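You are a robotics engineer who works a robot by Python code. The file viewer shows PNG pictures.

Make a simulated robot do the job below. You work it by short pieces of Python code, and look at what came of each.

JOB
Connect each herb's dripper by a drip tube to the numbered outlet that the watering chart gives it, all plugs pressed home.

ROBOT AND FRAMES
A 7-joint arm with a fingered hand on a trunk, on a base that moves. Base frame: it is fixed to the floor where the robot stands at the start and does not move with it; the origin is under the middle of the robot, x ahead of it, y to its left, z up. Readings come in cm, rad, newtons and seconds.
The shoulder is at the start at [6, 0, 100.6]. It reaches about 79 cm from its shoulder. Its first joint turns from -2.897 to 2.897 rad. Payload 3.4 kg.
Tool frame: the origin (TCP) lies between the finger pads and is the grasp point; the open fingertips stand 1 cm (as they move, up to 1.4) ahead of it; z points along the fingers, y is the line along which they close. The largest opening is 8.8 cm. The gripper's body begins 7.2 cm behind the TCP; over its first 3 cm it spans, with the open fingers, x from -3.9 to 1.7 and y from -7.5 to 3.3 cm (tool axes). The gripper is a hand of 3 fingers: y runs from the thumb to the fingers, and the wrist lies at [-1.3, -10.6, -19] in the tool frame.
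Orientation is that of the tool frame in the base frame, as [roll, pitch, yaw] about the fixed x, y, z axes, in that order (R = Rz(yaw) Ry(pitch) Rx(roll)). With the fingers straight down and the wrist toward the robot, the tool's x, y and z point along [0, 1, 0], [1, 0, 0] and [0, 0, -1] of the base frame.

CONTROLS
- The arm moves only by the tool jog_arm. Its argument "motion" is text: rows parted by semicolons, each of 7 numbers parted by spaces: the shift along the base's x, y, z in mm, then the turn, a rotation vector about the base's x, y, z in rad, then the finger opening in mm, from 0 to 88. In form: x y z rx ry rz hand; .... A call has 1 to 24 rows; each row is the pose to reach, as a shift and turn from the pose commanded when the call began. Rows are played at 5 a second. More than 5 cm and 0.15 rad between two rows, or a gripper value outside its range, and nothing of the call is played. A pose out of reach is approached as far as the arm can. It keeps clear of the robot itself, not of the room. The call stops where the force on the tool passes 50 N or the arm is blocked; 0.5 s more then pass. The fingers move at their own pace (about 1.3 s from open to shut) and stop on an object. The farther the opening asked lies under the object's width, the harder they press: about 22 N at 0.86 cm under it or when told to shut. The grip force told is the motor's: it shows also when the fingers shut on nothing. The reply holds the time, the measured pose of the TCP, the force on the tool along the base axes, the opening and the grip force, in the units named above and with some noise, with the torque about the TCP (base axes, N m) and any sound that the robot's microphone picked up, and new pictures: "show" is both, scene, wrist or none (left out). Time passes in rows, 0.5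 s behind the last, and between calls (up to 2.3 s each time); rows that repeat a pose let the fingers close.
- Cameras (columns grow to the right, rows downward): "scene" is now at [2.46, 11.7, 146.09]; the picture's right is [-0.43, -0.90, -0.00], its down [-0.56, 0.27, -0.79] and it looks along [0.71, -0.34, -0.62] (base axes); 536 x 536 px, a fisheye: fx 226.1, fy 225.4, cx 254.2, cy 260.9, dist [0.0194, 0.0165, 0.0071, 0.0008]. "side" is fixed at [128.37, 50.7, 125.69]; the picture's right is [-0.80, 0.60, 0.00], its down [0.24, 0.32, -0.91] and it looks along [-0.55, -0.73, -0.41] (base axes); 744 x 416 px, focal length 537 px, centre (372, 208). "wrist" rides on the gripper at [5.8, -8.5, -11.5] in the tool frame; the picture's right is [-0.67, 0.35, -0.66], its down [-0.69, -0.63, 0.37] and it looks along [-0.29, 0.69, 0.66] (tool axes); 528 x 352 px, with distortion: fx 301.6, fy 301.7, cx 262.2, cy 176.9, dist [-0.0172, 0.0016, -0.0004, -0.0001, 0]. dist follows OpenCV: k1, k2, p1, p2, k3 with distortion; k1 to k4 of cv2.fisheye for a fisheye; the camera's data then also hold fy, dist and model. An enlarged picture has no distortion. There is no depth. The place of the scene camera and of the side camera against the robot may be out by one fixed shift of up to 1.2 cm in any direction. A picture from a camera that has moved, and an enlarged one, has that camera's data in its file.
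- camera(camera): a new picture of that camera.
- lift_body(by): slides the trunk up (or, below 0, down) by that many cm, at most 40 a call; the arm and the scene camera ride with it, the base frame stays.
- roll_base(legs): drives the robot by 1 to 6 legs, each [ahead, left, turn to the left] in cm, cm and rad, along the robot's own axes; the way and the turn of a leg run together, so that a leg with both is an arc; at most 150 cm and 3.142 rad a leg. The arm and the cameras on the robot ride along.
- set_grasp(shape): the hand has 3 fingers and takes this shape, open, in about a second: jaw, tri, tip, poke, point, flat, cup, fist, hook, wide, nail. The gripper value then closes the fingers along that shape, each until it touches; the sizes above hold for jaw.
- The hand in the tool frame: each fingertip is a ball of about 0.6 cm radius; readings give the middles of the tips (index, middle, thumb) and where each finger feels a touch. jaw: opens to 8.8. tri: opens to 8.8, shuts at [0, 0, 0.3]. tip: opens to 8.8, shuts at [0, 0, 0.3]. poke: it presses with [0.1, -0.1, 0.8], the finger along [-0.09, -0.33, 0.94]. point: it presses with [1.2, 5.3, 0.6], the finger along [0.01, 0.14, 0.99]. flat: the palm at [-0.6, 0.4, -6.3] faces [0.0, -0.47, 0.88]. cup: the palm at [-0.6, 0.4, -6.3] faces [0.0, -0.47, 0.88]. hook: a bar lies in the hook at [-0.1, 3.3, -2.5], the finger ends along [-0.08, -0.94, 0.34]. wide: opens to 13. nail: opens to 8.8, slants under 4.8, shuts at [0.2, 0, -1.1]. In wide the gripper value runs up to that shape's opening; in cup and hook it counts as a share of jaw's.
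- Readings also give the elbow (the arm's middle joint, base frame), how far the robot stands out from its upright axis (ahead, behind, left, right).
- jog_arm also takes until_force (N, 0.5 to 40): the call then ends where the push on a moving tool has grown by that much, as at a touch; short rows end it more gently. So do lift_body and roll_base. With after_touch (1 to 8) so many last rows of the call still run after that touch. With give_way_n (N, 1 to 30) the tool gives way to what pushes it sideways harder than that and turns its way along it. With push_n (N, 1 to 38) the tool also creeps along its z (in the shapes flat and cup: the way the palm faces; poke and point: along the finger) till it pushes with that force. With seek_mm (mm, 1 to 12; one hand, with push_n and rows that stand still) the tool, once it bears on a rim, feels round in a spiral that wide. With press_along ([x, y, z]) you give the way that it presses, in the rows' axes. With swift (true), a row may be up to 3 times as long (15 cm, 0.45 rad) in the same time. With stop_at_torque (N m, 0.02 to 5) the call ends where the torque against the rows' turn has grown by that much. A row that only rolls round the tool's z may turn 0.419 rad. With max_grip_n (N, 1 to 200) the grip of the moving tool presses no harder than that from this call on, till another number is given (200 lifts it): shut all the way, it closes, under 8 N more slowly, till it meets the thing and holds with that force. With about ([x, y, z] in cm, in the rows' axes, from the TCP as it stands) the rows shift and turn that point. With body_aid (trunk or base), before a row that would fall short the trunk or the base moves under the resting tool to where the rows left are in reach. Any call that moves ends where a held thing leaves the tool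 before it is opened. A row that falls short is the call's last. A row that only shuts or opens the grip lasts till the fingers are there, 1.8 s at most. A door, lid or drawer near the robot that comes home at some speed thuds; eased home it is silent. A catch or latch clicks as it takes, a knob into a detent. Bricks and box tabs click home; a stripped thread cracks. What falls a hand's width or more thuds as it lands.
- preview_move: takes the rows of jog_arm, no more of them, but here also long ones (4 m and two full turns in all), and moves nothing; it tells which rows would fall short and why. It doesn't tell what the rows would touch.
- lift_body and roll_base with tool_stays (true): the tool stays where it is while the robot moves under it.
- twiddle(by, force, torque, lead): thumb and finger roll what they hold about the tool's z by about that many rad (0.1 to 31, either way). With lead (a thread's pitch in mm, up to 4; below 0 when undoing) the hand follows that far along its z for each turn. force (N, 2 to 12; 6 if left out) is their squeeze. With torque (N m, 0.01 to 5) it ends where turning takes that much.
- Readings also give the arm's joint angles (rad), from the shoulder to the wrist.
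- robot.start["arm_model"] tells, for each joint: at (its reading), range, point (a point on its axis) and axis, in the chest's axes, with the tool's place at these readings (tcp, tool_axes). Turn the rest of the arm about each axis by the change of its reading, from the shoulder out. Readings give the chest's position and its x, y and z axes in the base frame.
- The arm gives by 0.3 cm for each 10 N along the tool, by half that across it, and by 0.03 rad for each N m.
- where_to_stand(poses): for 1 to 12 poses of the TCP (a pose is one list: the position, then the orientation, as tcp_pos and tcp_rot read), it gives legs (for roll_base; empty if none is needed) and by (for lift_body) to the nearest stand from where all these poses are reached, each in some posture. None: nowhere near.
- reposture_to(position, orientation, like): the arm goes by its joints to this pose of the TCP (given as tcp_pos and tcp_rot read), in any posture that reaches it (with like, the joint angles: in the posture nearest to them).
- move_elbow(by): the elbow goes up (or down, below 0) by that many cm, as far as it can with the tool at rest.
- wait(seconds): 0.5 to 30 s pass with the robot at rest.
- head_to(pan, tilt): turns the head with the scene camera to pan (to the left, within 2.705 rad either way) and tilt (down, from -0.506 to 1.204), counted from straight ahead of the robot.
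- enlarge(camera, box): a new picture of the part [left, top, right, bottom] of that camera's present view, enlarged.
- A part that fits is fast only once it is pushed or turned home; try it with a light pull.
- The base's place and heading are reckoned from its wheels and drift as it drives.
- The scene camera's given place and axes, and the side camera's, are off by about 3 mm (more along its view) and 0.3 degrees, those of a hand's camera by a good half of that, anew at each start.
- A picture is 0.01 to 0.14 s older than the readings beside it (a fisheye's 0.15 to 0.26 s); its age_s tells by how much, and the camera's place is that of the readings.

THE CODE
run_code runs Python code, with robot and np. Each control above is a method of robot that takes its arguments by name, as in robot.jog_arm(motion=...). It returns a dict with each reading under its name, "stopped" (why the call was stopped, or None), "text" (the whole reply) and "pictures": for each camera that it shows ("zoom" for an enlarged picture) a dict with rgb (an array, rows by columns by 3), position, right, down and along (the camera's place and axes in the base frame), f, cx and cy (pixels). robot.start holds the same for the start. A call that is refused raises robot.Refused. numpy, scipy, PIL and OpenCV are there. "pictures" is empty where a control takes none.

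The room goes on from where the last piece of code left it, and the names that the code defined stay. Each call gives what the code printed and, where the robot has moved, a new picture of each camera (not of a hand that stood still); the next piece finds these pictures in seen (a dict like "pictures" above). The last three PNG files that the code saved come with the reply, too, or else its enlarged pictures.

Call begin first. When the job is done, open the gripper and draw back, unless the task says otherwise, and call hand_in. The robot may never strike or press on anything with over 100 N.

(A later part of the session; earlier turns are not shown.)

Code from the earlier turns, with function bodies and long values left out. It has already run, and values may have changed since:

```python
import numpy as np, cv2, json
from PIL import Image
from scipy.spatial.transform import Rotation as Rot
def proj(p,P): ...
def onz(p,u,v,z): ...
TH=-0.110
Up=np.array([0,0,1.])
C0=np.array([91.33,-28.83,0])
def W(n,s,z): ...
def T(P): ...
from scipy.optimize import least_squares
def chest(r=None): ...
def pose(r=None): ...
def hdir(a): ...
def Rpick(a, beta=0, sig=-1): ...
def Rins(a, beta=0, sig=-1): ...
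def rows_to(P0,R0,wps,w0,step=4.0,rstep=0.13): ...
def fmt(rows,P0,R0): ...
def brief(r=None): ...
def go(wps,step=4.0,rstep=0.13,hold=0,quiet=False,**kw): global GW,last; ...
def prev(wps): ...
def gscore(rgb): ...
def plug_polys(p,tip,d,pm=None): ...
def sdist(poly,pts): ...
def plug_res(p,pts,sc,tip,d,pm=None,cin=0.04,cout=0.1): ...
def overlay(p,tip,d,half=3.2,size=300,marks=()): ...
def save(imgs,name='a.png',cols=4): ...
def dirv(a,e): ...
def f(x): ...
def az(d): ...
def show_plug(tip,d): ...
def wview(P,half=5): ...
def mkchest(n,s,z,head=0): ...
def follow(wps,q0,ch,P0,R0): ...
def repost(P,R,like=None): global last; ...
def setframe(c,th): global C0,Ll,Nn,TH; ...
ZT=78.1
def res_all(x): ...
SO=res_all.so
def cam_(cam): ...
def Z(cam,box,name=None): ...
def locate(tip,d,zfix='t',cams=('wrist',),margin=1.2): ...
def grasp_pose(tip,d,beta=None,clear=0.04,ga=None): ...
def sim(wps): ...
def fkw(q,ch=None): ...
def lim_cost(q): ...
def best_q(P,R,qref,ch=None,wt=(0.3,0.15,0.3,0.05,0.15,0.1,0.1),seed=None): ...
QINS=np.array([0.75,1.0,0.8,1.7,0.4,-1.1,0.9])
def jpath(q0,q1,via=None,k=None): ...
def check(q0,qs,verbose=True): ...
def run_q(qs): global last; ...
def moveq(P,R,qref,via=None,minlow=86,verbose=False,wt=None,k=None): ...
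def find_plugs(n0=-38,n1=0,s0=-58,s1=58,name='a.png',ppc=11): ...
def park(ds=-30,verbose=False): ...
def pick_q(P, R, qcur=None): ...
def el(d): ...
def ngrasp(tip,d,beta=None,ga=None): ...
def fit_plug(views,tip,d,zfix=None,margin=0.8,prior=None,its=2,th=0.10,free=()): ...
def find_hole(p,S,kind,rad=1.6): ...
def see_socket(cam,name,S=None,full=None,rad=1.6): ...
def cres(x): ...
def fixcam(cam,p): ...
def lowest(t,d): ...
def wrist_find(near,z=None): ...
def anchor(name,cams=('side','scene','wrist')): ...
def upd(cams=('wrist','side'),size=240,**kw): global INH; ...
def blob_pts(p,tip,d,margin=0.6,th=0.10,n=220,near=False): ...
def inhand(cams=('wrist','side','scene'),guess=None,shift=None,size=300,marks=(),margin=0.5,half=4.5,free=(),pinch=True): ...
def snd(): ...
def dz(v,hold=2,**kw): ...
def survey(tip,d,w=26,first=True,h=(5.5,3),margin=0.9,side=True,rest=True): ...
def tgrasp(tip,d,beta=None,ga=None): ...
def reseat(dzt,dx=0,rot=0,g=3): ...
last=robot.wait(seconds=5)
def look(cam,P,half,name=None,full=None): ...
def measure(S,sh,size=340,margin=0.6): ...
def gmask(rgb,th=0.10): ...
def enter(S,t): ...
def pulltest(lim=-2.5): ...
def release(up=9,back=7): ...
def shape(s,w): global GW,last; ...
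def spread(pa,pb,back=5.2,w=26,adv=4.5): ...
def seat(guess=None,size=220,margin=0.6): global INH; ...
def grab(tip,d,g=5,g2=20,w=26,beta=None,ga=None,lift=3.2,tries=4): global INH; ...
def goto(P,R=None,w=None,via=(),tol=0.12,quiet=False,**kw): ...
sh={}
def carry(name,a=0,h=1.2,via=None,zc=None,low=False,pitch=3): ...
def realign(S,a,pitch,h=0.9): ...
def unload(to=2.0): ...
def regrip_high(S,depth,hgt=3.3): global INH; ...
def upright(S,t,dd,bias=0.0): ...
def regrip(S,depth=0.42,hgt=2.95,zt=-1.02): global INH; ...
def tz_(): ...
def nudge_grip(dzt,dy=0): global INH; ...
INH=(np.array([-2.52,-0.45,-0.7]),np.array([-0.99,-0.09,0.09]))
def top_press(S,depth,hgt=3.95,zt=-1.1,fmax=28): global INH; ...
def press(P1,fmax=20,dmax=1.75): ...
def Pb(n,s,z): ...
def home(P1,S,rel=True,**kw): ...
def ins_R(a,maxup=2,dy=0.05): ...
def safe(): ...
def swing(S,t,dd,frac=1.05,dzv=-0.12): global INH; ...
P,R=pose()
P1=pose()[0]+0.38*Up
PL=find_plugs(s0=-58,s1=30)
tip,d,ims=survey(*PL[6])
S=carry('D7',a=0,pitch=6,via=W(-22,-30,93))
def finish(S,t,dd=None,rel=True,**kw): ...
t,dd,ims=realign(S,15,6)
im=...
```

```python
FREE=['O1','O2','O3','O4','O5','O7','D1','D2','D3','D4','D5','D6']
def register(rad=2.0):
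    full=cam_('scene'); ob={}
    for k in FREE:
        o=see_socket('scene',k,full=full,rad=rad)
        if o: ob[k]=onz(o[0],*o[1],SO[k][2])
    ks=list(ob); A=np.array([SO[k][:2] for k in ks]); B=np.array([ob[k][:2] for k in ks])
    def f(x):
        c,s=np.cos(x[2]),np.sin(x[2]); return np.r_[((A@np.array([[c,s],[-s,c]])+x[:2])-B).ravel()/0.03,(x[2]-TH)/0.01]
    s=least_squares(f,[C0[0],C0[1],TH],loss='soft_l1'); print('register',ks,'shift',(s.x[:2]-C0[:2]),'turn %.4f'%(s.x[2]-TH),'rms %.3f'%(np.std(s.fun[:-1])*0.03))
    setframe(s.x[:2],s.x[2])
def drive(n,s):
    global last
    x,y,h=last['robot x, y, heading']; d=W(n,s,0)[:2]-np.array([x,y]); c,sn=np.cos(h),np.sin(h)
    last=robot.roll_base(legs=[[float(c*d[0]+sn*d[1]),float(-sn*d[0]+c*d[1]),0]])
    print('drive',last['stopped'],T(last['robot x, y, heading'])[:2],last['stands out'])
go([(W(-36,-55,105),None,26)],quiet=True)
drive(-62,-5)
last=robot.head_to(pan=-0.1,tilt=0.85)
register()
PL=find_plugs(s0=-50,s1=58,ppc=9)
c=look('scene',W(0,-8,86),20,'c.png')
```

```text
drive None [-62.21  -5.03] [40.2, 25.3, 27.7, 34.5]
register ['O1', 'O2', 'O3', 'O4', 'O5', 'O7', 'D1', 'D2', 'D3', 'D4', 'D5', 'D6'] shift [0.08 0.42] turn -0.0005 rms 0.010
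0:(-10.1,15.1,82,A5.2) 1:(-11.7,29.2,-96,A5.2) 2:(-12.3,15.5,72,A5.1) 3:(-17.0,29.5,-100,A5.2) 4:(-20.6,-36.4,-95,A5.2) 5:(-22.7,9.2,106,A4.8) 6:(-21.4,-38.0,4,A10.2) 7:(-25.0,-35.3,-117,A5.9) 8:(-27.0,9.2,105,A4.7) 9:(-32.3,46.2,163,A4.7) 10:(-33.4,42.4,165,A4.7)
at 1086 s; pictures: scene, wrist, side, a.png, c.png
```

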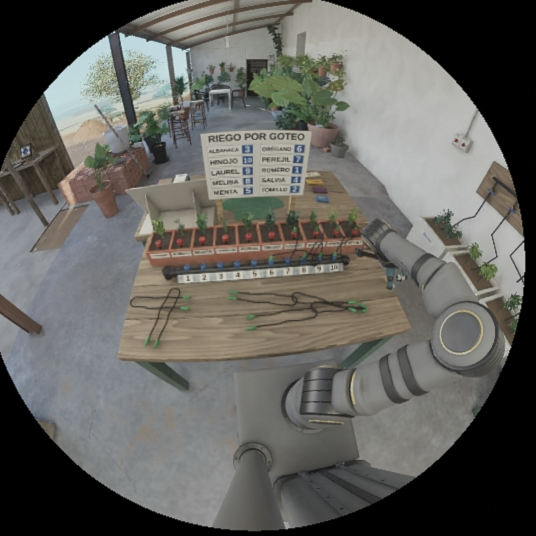

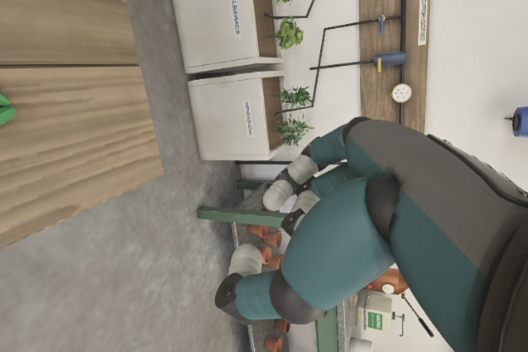

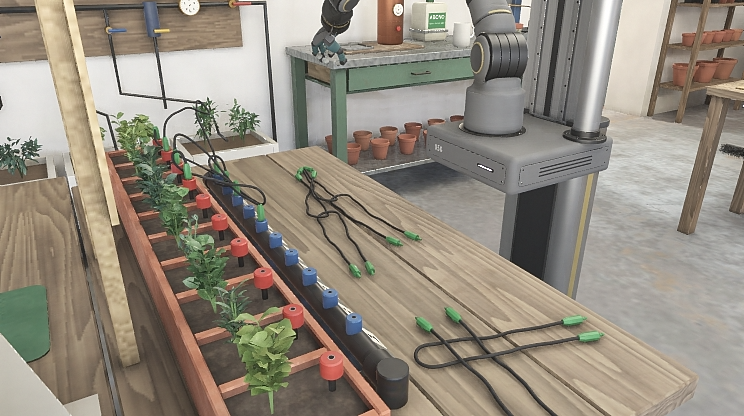

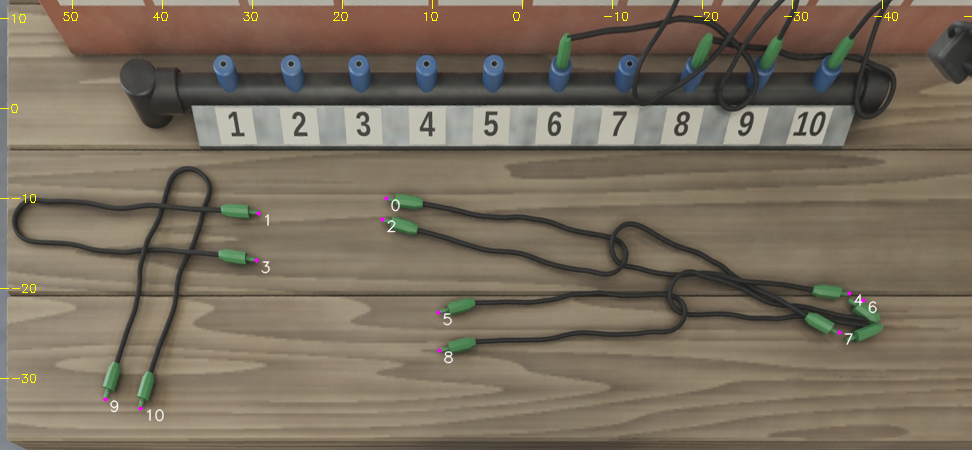

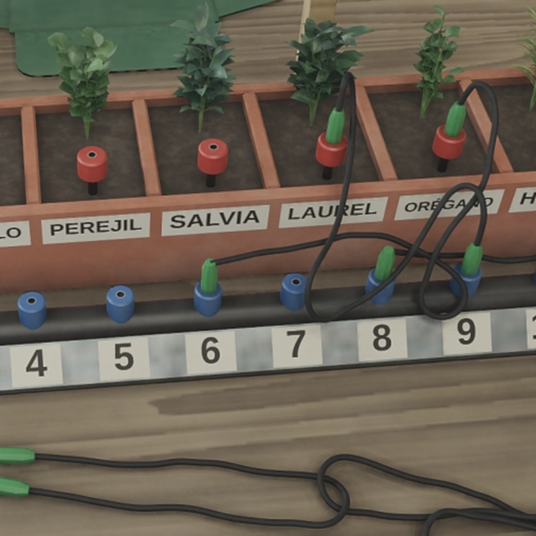

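```python
def survey(tip,d,w=26,first=True,h=(5.5,3),margin=0.7,side=True,rest=True,pre=()):
    P,R=tgrasp(tip,d*[1,1,0]/np.linalg.norm(d[:2])); c=tip-2*d; vs=list(pre)
    if first:
        vs.append(look('scene',c,5.5))
        u=proj(cam_('side'),c)
        if side and 30<u[0]<720 and u[1]<400: vs.append(look('side',c,4.5))
        q,cst=pick_q(P,R); moveq(P+12*Up,R,q)
    go([(P+h[0]*Up+4*R[:,1]-5*R[:,0],R,w)],hold=2,quiet=True); safe(); vs.append(look('wrist',c,4.5))
    go([(P+h[1]*Up-0.5*R[:,1]-1.5*R[:,0],R,w)],hold=2,quiet=True); safe(); vs.append(look('wrist',c,4.5))
    u=proj(cam_('side'),c)
    if not first and side and 30<u[0]<720 and u[1]<400: vs.append(look('side',c,4.5))
    survey.vs=vs; best=None
    for e0 in (0,-20):
        d0=dirv(az(d),e0); t0=c+2*d0+(0.4*Up if e0 else 0)
        r=fit_plug(vs,t0,d0,margin=margin,free=('side','scene'),its=3,prior=lambda t,dd:np.array([min(0,lowest(t,dd)-ZT)*1.5]))
        if best is None or r[2]<best[0][2]: best=(r,fit_plug.views)
        if r[2]<0.022: break
    (t,dd,e),views=best
    print('fit %.3f low %.2f'%(e,lowest(t,dd)-ZT),end=' '); show_plug(t,dd); survey.err=e
    return t,dd,[overlay(v,t,dd,size=200) for v in views]
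tip,d,ims=survey(*PL[7]); save(ims)
```

```text
t 1090.7 stop None T [-23.7  -33.42  89.69] F [0.5, 1.0, -0.6] w 2.59 g 0.0 q [ 1.06  0.37  0.33  2.18  0.5  -0.04 -0.86]
fit 0.023 low -0.08 tip [-25.29 -35.01  78.91] az -121.9 el 4.3
at 1094 s; pictures: scene, wrist, side, a.png
```

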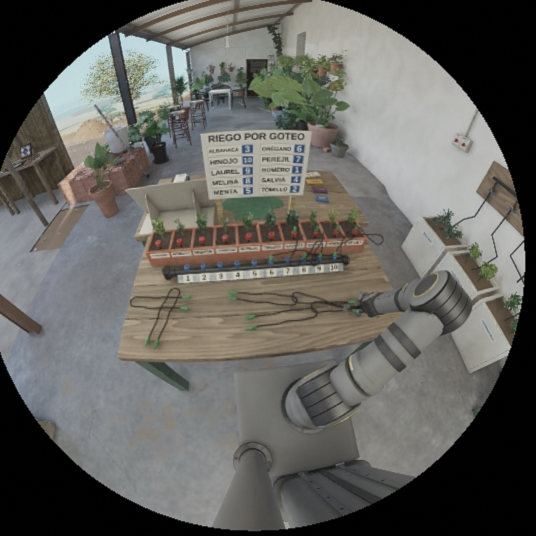

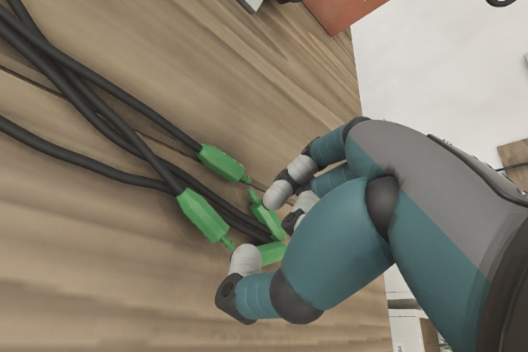

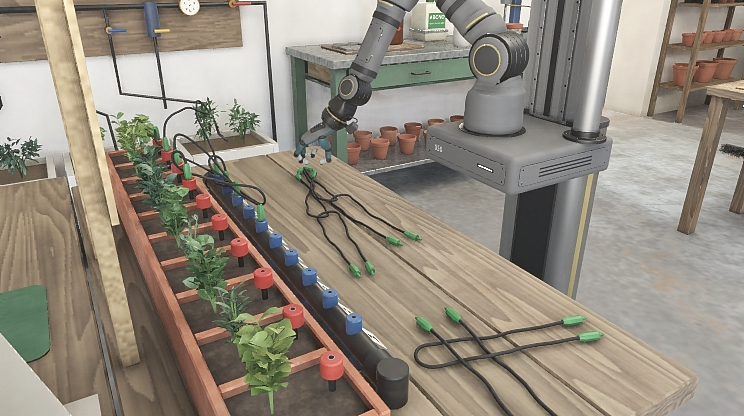

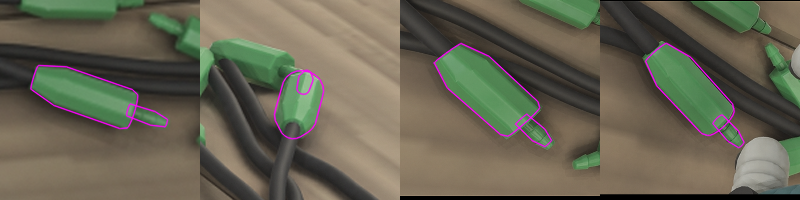

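```python
def sweep(tip,d,dist=3.8,side=-1,h=0.55,ga=2.9,w=26):
    dd=d*[1,1,0]/np.linalg.norm(d[:2]); R=Rpick(az(dd),0); P=tip-ga*dd-R@np.array([0.2,0,0]); P[2]=ZT-0.4+h
    goto(P+2*Up,R,w,quiet=True); safe()
    go([(P,R,w)],step=0.3,until_force=2.5,quiet=True); print('z above',pose()[0][2]-(ZT-0.4),last.get('touch'))
    P=pose()[0]+(0.1*Up if last['stopped'] else 0)
    go([(P+side*dist*R[:,1],R,w)],step=0.5,until_force=4,hold=1,quiet=True); print(last['stopped'])
    go([(pose()[0]-side*0.5*R[:,1]+0.3*Up,R,w),(pose()[0]-side*0.5*R[:,1]+5*Up,R,w)],step=1.5,hold=1,quiet=True)
    return tip-2*dd+side*(dist-0.8)*R[:,1]
c0=sweep(tip,d)
tip,d2=wrist_find(c0)
if d2@d<0: tip,d2=tip-4.6*d2,-d2
tip,d,ims=survey(tip,d2,first=False,margin=1.0); save(ims)
```

```text
z above 0.8300000000000125 None
None
  blob [-20.61 -33.72  78.9 ] az -95
  blob [-23.06 -38.08  78.9 ] az 103
  blob [-25.46 -31.76  78.9 ] az -130
  blob [-25.29 -37.44  78.9 ] az 111
fit 0.019 low 0.21 tip [-26.96 -33.48  79.04] az -132.2 el 1.5
at 1103 s; pictures: scene, wrist, side, a.png
```

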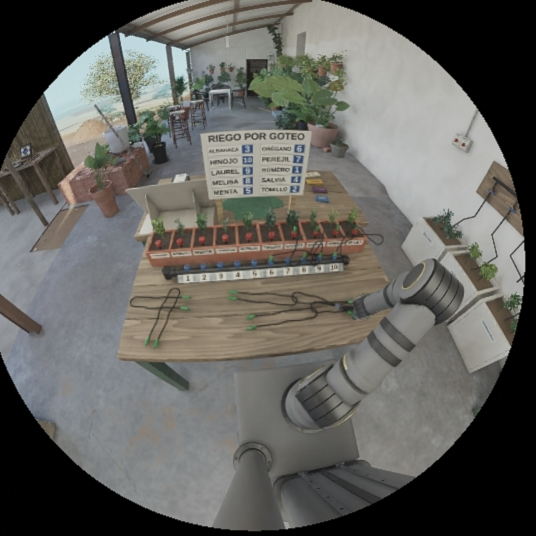

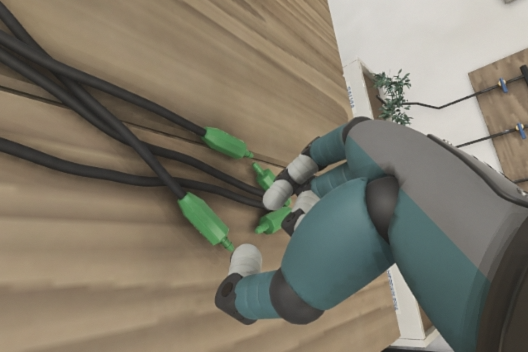

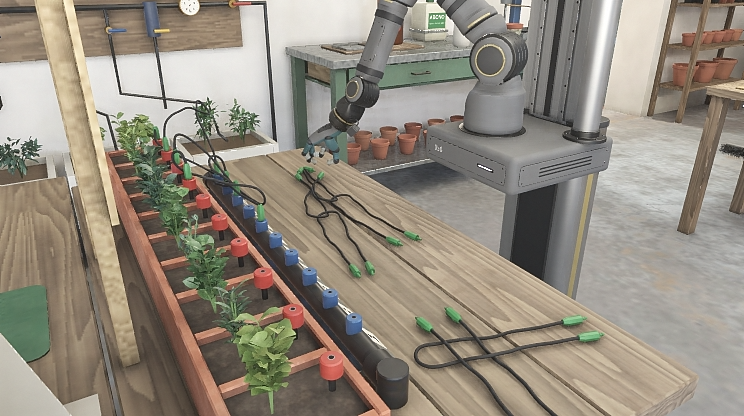

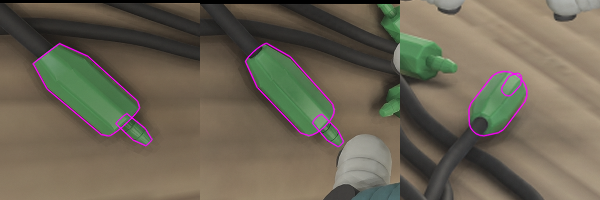

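```python
def carry(name,a=0,h=1.2,via=None,zc=None,low=False,pitch=3):
    S=W(*SO[name]); R=ins_R(a,pitch); P=S+h*Up-R@INH[0]; P0,R0=pose()
    zc=zc or (98 if name[0]=='D' else 91.5)
    Pa=P-6*hdir(a); Pa[2]=zc
    Pm=via if via is not None else np.r_[(0.75*P0+0.25*Pa)[:2],max(P0[2]+6,89 if name[0]=='O' else 93)]
    Rm=Rot.from_rotvec(0.4*Rot.from_matrix(R@R0.T).as_rotvec()).as_matrix()@R0
    wps=[(Pm,Rm,0),(Pa,R,0),(P-3.5*hdir(a)+0.3*Up if low else P-1.5*hdir(a)+1.5*Up,R,0),(P,R,0)]
    txt=prev(wps+[(P-2.6*Up,R,0)])
    if 'every row' in txt:
        go(wps[:2],step=2.2,rstep=0.09,quiet=True); safe()
    else:
        print(txt[:160]); q1,e,c=best_q(P-2.6*Up,R,QINS)
        if e>0.2 or q1[3]<0.3: raise RuntimeError('reach %s'%q1)
        go([(np.r_[(0.8*P0+0.2*Pm)[:2],max(P0[2],87)],R0,0)],step=2,quiet=True); safe()
        q0=np.array(last['joint angles']); q1,e,c=best_q(Pa,R,q1); qs=jpath(q0,q1,Pm+2*Up,k=int(np.ceil(np.abs(q1-q0).max()/0.4)))
        if check(q0,qs,False)<84: check(q0,qs); raise RuntimeError('low path')
        run_q(qs); safe()
    go(wps[2:],step=1.5,hold=1,until_force=5); safe()
    return S
ims=grab(tip,d,w=21,beta=9); save(ims,'b.png')
S=carry('O7',a=10,via=W(-19,-27,90),low=True)
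t,dd,ims=measure(S,sh,size=280); save(ims)
c=look('side',W(-7,-10,85),12,'c.png')
```

```text
down True [ 0.1   0.05 -0.09] [0.7, 0.8, 2.5] None
seat z -0.27 tipx -2.36 beta 8.8 fit 0.026 w 0.76 g 3.0 touch z [-0.76, None, -0.67]
t 1112.5 stop stopped in row 2: the force on the tool changed by as much as was asked; the commanded pose now lies on the row's line, as far along as the tool got T [-25.28 -32.07  78.12] F [-0.9, 0.2, 0.4] w 2.12 g 0.1 q [ 0.96  0.76  0.32  2.18  0.65 -0.56 -0.82]
seat z -0.97 tipx -2.20 beta 8.0 fit 0.027 w 0.82 g 3.1 touch z [-0.95, None, -1.16]
seat z -1.09 tipx -2.34 beta -14.0 fit 0.035 w 0.55 g 20.0 touch z [-0.7, None, -0.82]
t 1126.1 stop None T [  1.81 -10.3   87.75] F [-0.8, -0.1, 0.2] w 0.49 g 20.3 q [ 0.83  1.68  0.99  1.67 -0.27 -1.42  0.49] touch: [[0.08, 0.35, -0.75], -, [0.08, -0.82, -0.69]]
inhand 0.034 ['wrist', 'side', 'scene'] tip_tool [-2.15 -0.36 -1.96] d_tool [-0.92 -0.1  -0.38] T [ -0.27 -10.41  85.7 ] d [-0.43 -0.01 -0.9 ]
   beta -22.3 at pinch [ 0.25 -0.09 -0.97] w 0.49 g 20.3 [[0.36, 0.76, -1.0], [0.2, -1.11, -1.22]]
   tip-hole [-0.27  0.05  1.35]
at 1126 s; pictures: scene, wrist, side, b.png, a.png, c.png
```

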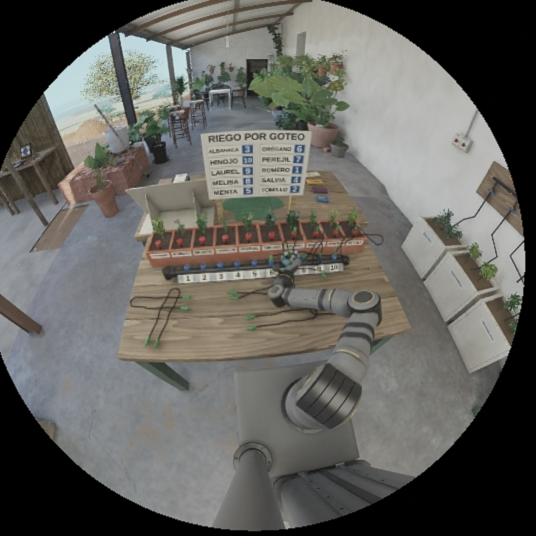

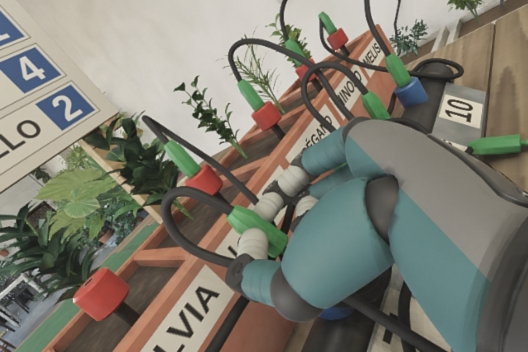

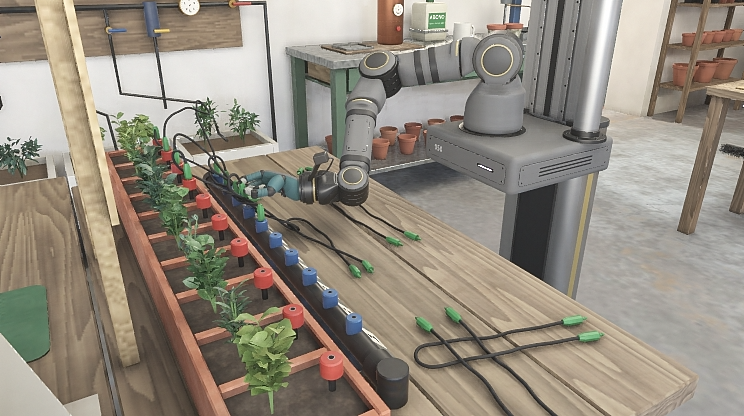

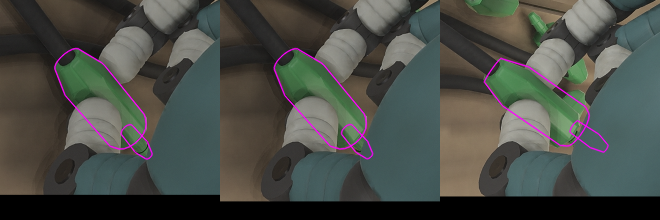

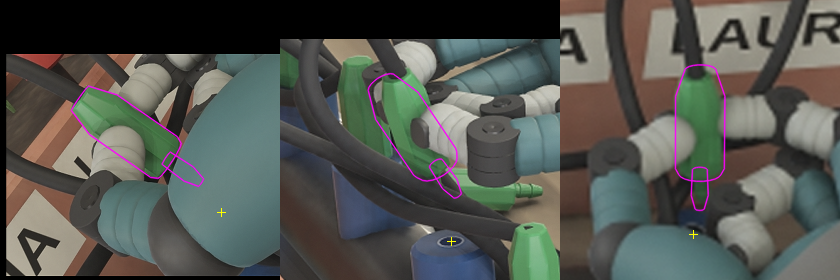

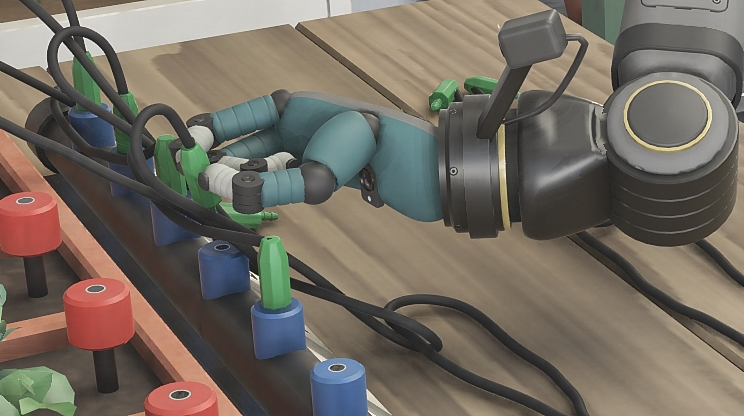

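```python
import inspect
sh={}
t,dd,ims=measure(S,sh)
print(T(S),T(t),dd)
save(ims,'a.png',2)
```

```text
inhand 0.035 ['wrist', 'side', 'scene'] tip_tool [-2.08 -0.37 -1.98] d_tool [-0.92 -0.11 -0.39] T [ -0.3  -10.4   85.77] d [-0.44 -0.01 -0.9 ]
   beta -22.9 at pinch [ 0.25 -0.08 -1.  ] w 0.49 g 20.3 [[0.36, 0.76, -1.0], [0.2, -1.11, -1.22]]
   tip-hole [-0.3   0.06  1.42]
[  0.   -10.46  84.35] [ -0.3  -10.4   85.77] [-0.44  0.04 -0.9 ]
at 1126 s; pictures: a.png
```

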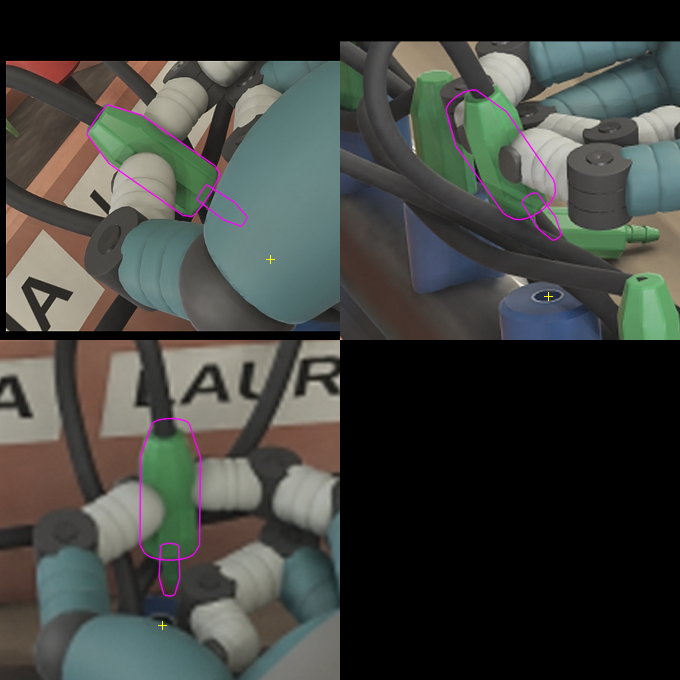

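```python
a=look('side',S+2*Up,4.5)['rgb']; b=look('scene',S+2*Up,8)['rgb']
print(a.shape,b.shape)
save([a,b],'a.png',2)
```

```text
(416, 744, 3) (536, 536, 3)
at 1126 s; pictures: a.png
```

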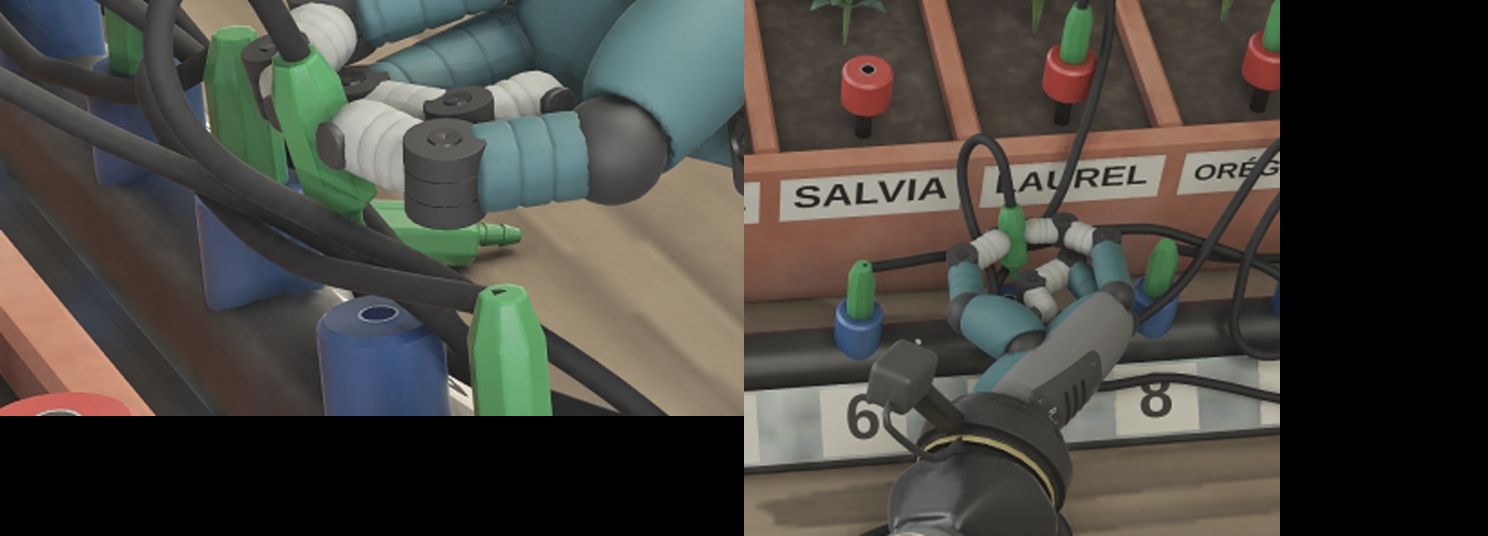

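```python
a=look('side',S+0.5*Up,2.2)['rgb']; b=look('scene',S+1*Up,3.5)['rgb']; c=robot.camera(camera='side')['pictures']['side']['rgb']; d=robot.camera(camera='wrist')['pictures']['wrist']['rgb']
save([a,b,c,d],'a.png',2)
p=cam_('side') if False else None
```

```text
at 1126 s; pictures: a.png
```

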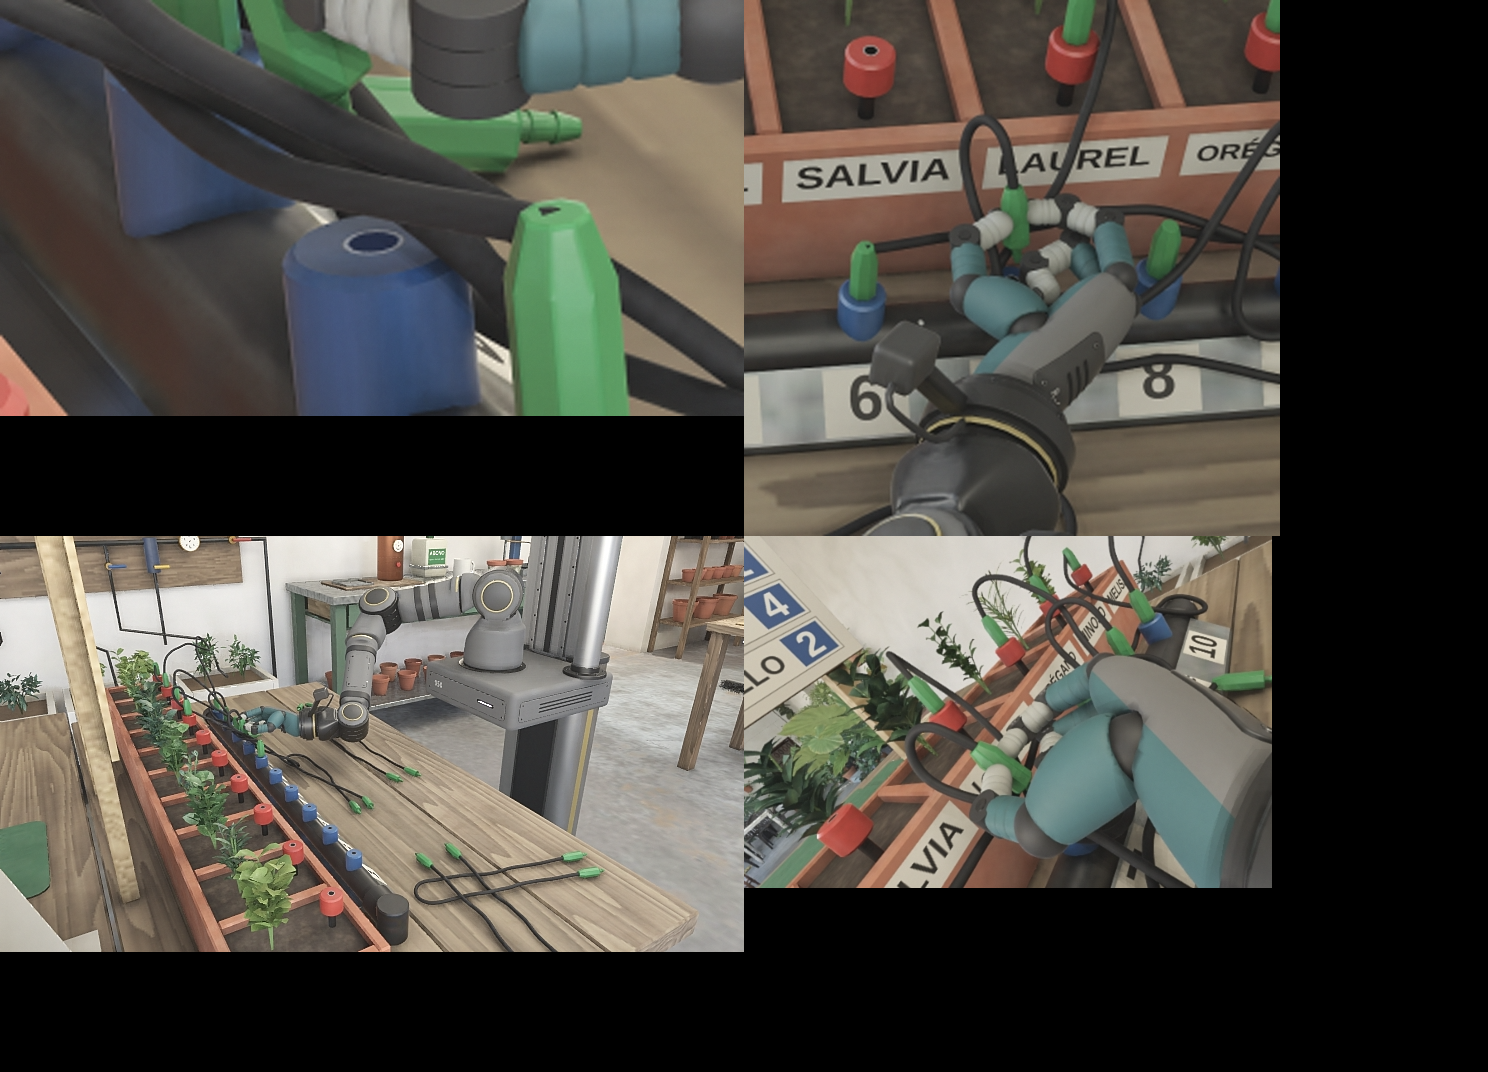

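```python
P1,dep=enter(S+0.05*hdir(10),t)
t,dd,ims=measure(S,sh)
a=look('side',S+1.2*Up,3)['rgb']
save(ims+[a],'a.png',2)
```

```text
entered depth -0.07 xy [-0.06  0.12] [-0.8, -0.5, 1.5] 0.45 [[0.13, 0.53, -0.77], None, [0.15, -0.75, -0.75]] stopped in row 6: the force on the tool 
inhand 0.038 ['wrist', 'side', 'scene'] tip_tool [-1.74 -0.21 -1.81] d_tool [-0.92 -0.13 -0.38] T [  0.19 -10.43  84.76] d [-0.44  0.01 -0.9 ]
   beta -22.4 at pinch [ 0.25  0.07 -0.99] w 0.45 g 19.8 [[0.36, 0.76, -1.0], [0.34, -1.15, -1.11]]
   tip-hole [0.19 0.02 0.41]
at 1129 s; pictures: scene, wrist, side, a.png
```

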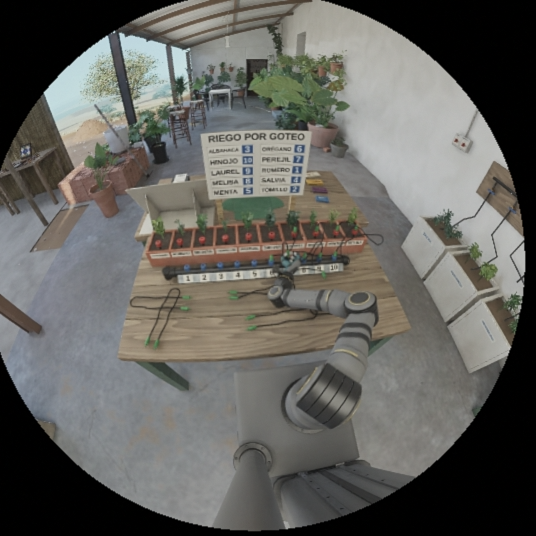

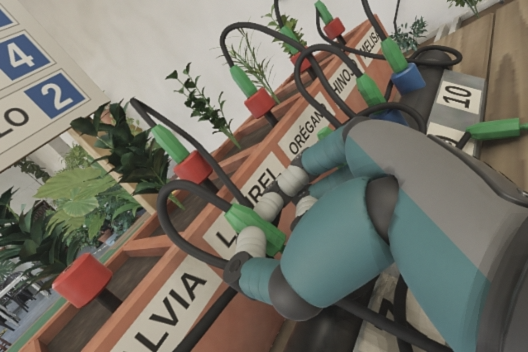

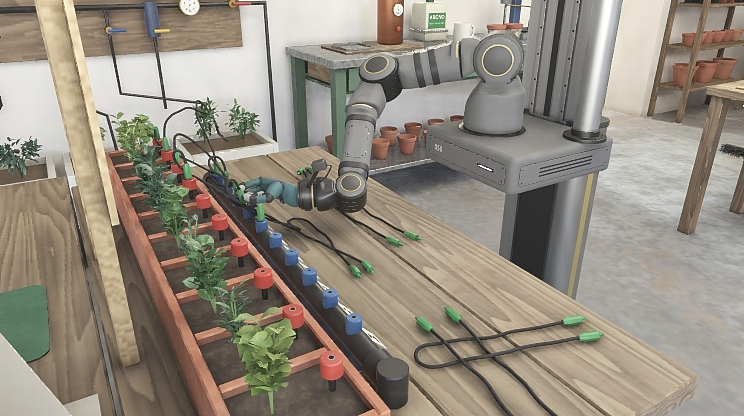

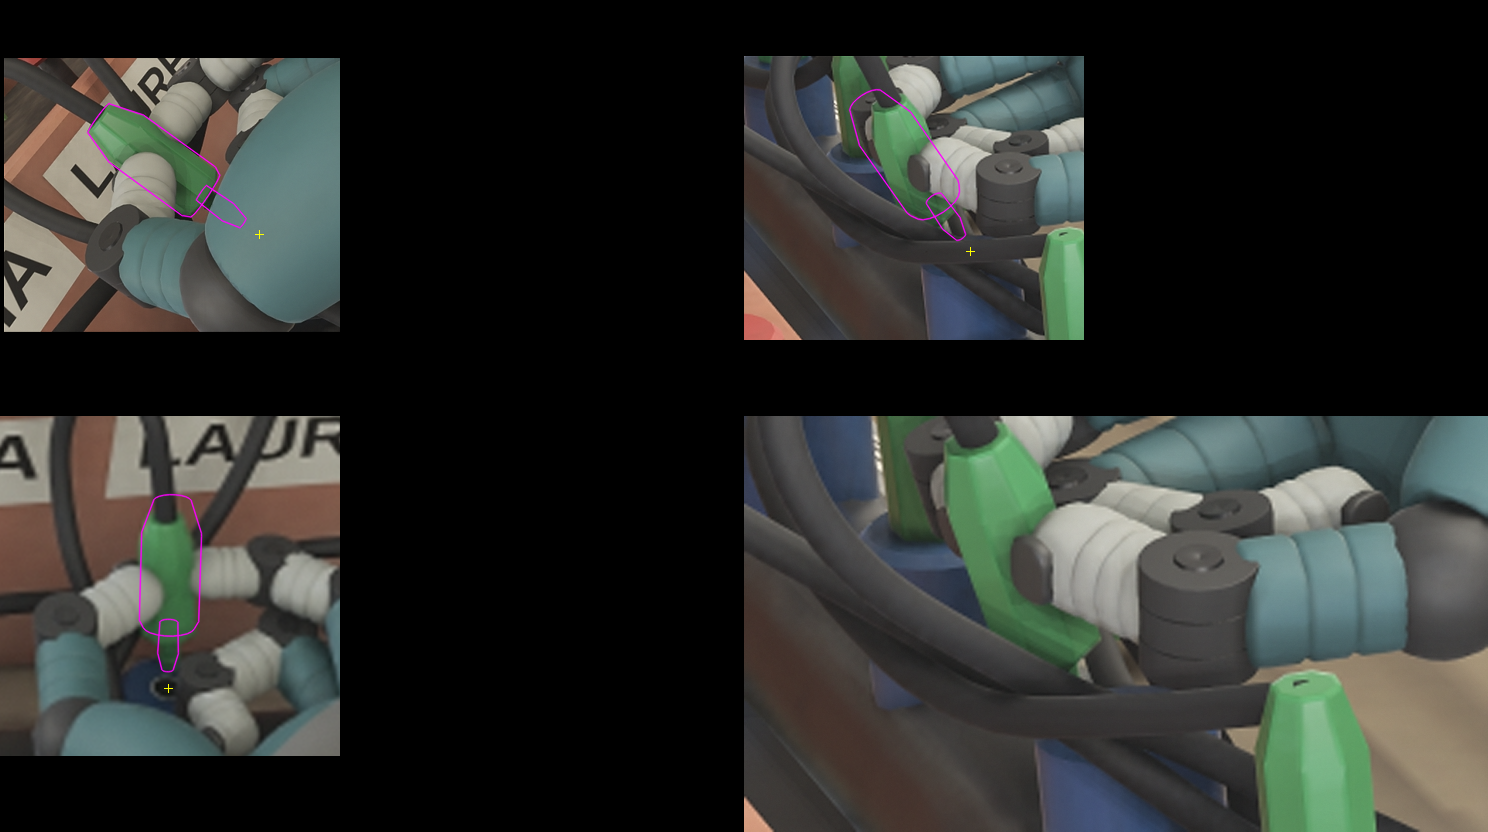

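```python
SEATED=['O6','O8','O9','O10','D7','D8','D9','D10']
_bp=blob_pts
OTHER=[]
def blob_pts(p,tip,d,margin=0.6,th=0.10,n=220,near=False):
    pts,sc=_bp(p,tip,d,margin,th,400)
    if len(pts):
        for tt,d2 in [(W(*SO[k])-1.0*Up,-Up) for k in SEATED]+OTHER:
            if (tt-p['position'])@p['along']<3: continue
            pl=plug_polys(p,tt,d2)[0]
            if not np.isfinite(pl).all() or np.abs(pl).max()>1e5: continue
            pts=pts[sdist(pl,pts)/sc>0.15]
            if not len(pts): break
    return pts[::max(1,len(pts)//n)],sc
P,R=pose(); INH=(R.T@(S+0.05*Up-P),INH[1])
t,dd,ims=measure(S,sh,size=480,margin=0.4)
save(ims,'a.png',3)
```

```text
inhand 0.029 ['wrist', 'side', 'scene'] tip_tool [-2.06 -0.04 -1.53] d_tool [-0.98 -0.01 -0.22] T [  0.48 -10.57  84.43] d [-0.26 -0.09 -0.96]
   beta -12.5 at pinch [ 0.25 -0.03 -1.02] w 0.45 g 19.8 [[0.36, 0.76, -1.0], [0.34, -1.15, -1.11]]
   tip-hole [ 0.48 -0.11  0.08]
at 1129 s; pictures: a.png
```

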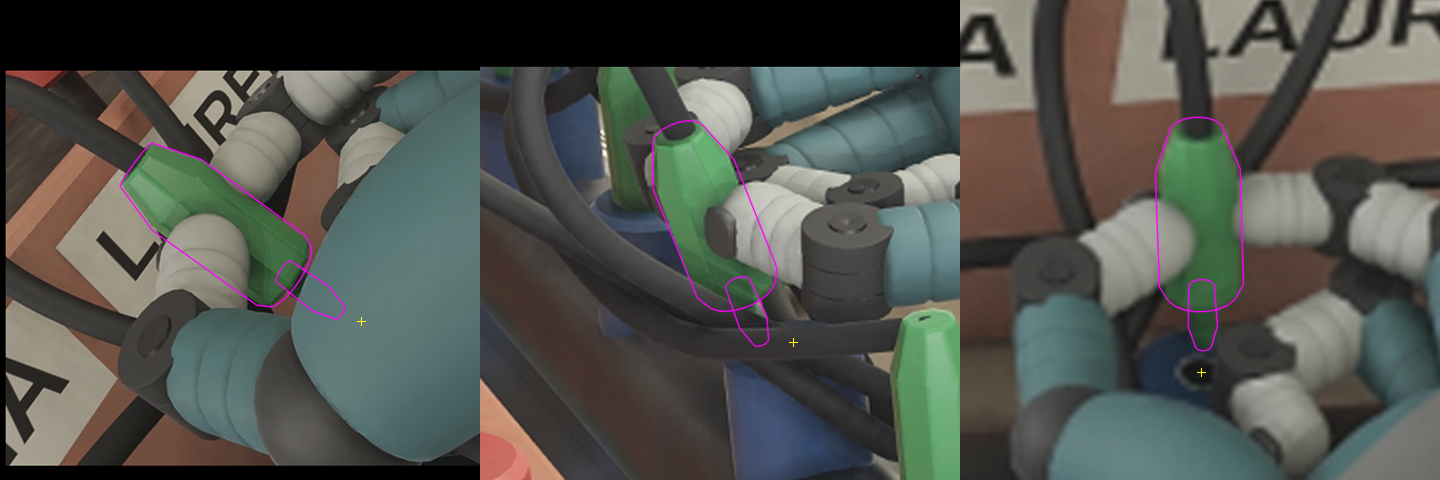

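```python
P,R=pose()
go([(P+0.55*Up,R,0)],hold=1,quiet=True,step=0.3)
t,dd,ims=measure(S,sh,size=400,margin=0.4)
P1,dep=enter(S,t)
t,dd,ims2=measure(S,sh,size=400,margin=0.4)
save(ims+ims2,'a.png',3)
```

```text
inhand 0.027 ['wrist', 'side', 'scene'] tip_tool [-2.08 -0.12 -1.42] d_tool [-0.98  0.01 -0.2 ] T [  0.48 -10.64  84.92] d [-0.25 -0.11 -0.96]
   beta -11.8 at pinch [ 0.25 -0.15 -0.93] w 0.45 g 19.8 [[0.3, 0.67, -0.96], [0.34, -1.15, -1.11]]
   tip-hole [ 0.48 -0.18  0.57]
entered depth 0.09 xy [-0.11  0.02] [0.0, 0.6, 1.0] 0.34 [[0.42, 0.4, -0.88], None, [0.34, -0.7, -0.78]] stopped in row 8: the force on the tool 
inhand 0.027 ['wrist', 'side', 'scene'] tip_tool [-2.18 -0.15 -1.36] d_tool [-0.98  0.02 -0.19] T [ -0.06 -10.4   84.16] d [-0.23 -0.11 -0.97]
   beta -10.8 at pinch [ 0.25 -0.2  -0.89] w 0.34 g 19.5 [[0.4, 0.63, -1.11], [0.23, -1.08, -1.07]]
   tip-hole [-0.06  0.05 -0.19]
at 1132 s; pictures: scene, wrist, side, a.png
```

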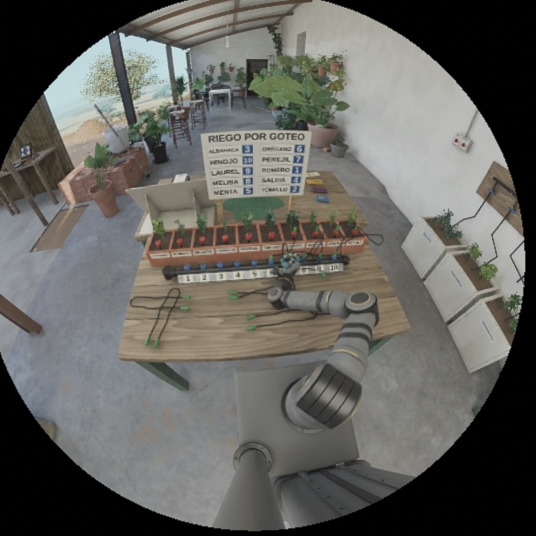

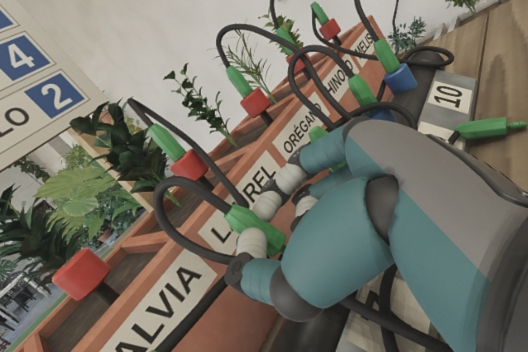

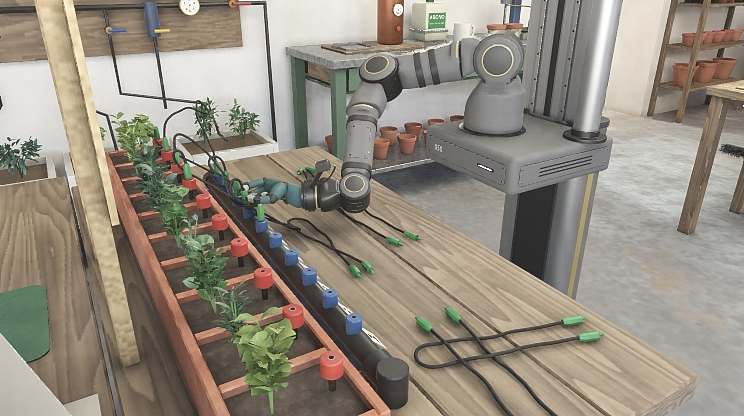

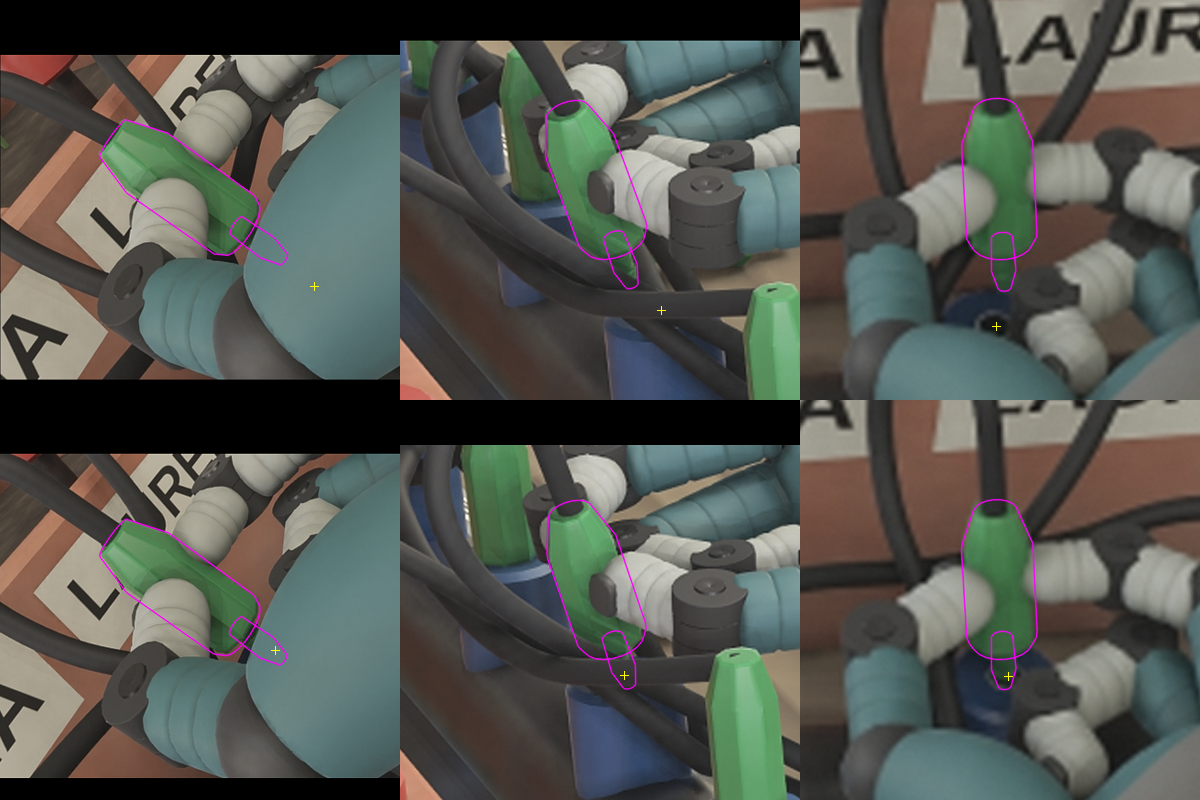

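```python
R=pose()[1]; dev=(dd-0.04*R[:,1])*[1,1,0]; print(T(C0+dev))
t,dd,ims=swing(S,t,dev-Up,frac=1.0,dzv=-0.12)
save(ims,'a.png',3); print(last.get('touch'))
```

```text
[-0.23 -0.07  0.  ]
swing [-0.57 -0.17 -0.12] [1.7, 2.0, 1.7] None 0.33
inhand 0.031 ['wrist', 'side', 'scene'] tip_tool [-2.16 -0.15 -0.88] d_tool [-1.   -0.01 -0.03] T [ -0.04 -10.42  84.04] d [-0.08 -0.05 -1.  ]
   beta -1.5 at pinch [ 0.25 -0.13 -0.82] w 0.16 g 20.3 [[0.3, 0.67, -0.9], [0.23, -1.08, -1.07]]
   tip-hole [-0.04  0.03 -0.31]
[[0.08, 0.42, -0.59], None, [-0.14, -0.72, -0.54]]
at 1135 s; pictures: scene, wrist, side, a.png
```

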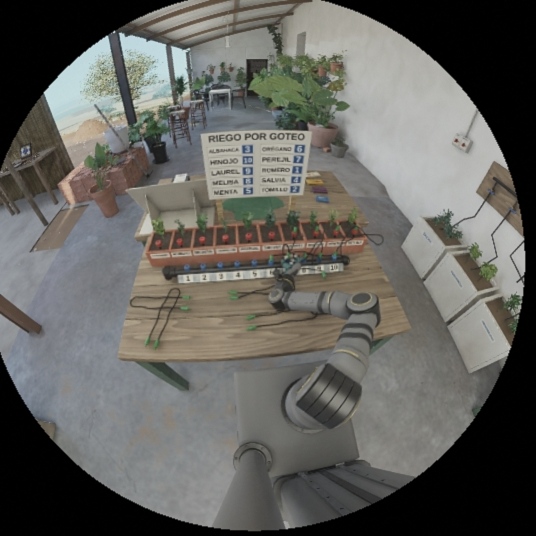

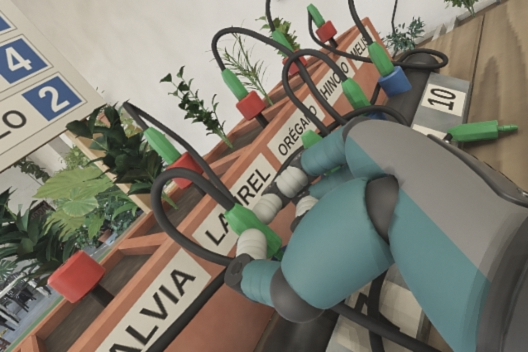

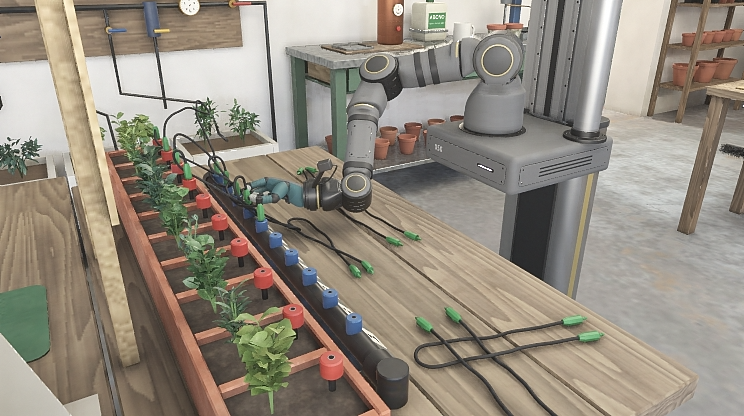

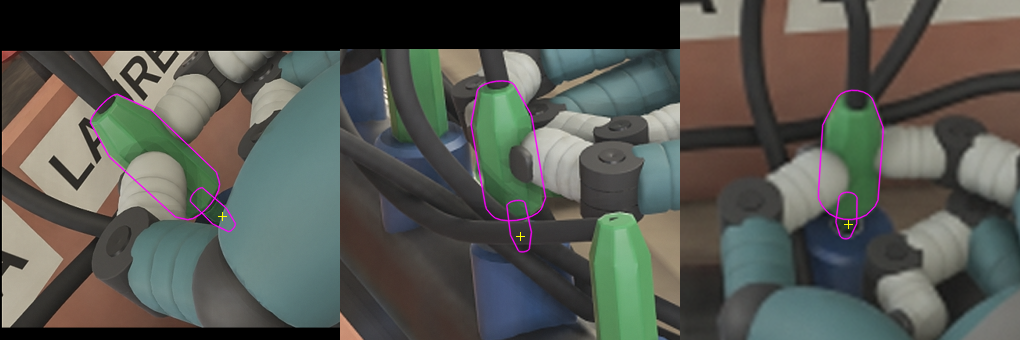

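```python
P1=pose()[0]+(S-t)[2]*Up
P,R=pose(); go([(P+0.08*hdir(10)-0.1*Up,R,0)],hold=1,quiet=True)
ok=press(P1,fmax=16.5,dmax=1.5); print(ok,last.get('touch'))
P,R=pose(); INH=(R.T@(S-0.85*Up-P),R.T@-Up)
t,dd,ims=measure(S,sh,margin=0.4); save(ims,'a.png',3)
```

```text
press 0.52:7.2 0.61:10.9 0.84:12.5 1.25:11.7 1.28:11.9heard: snap 1.37:16.7 F [-1.79, -1.06, 16.73] 0.21 None
True [[0.11, 0.43, -0.52], None, [0.22, -0.64, -0.65]]
inhand 0.025 ['wrist', 'side', 'scene'] tip_tool [-1.83 -0.29 -0.87] d_tool [-1.   -0.04  0.01] T [  0.05 -10.42  83.29] d [-0.04 -0.02 -1.  ]
   beta 0.4 at pinch [ 0.25 -0.2  -0.88] w 0.21 g 19.9 [[0.3, 0.67, -0.9], [0.44, -0.99, -1.22]]
   tip-hole [ 0.05  0.04 -1.06]
at 1140 s; pictures: scene, wrist, side, a.png
```

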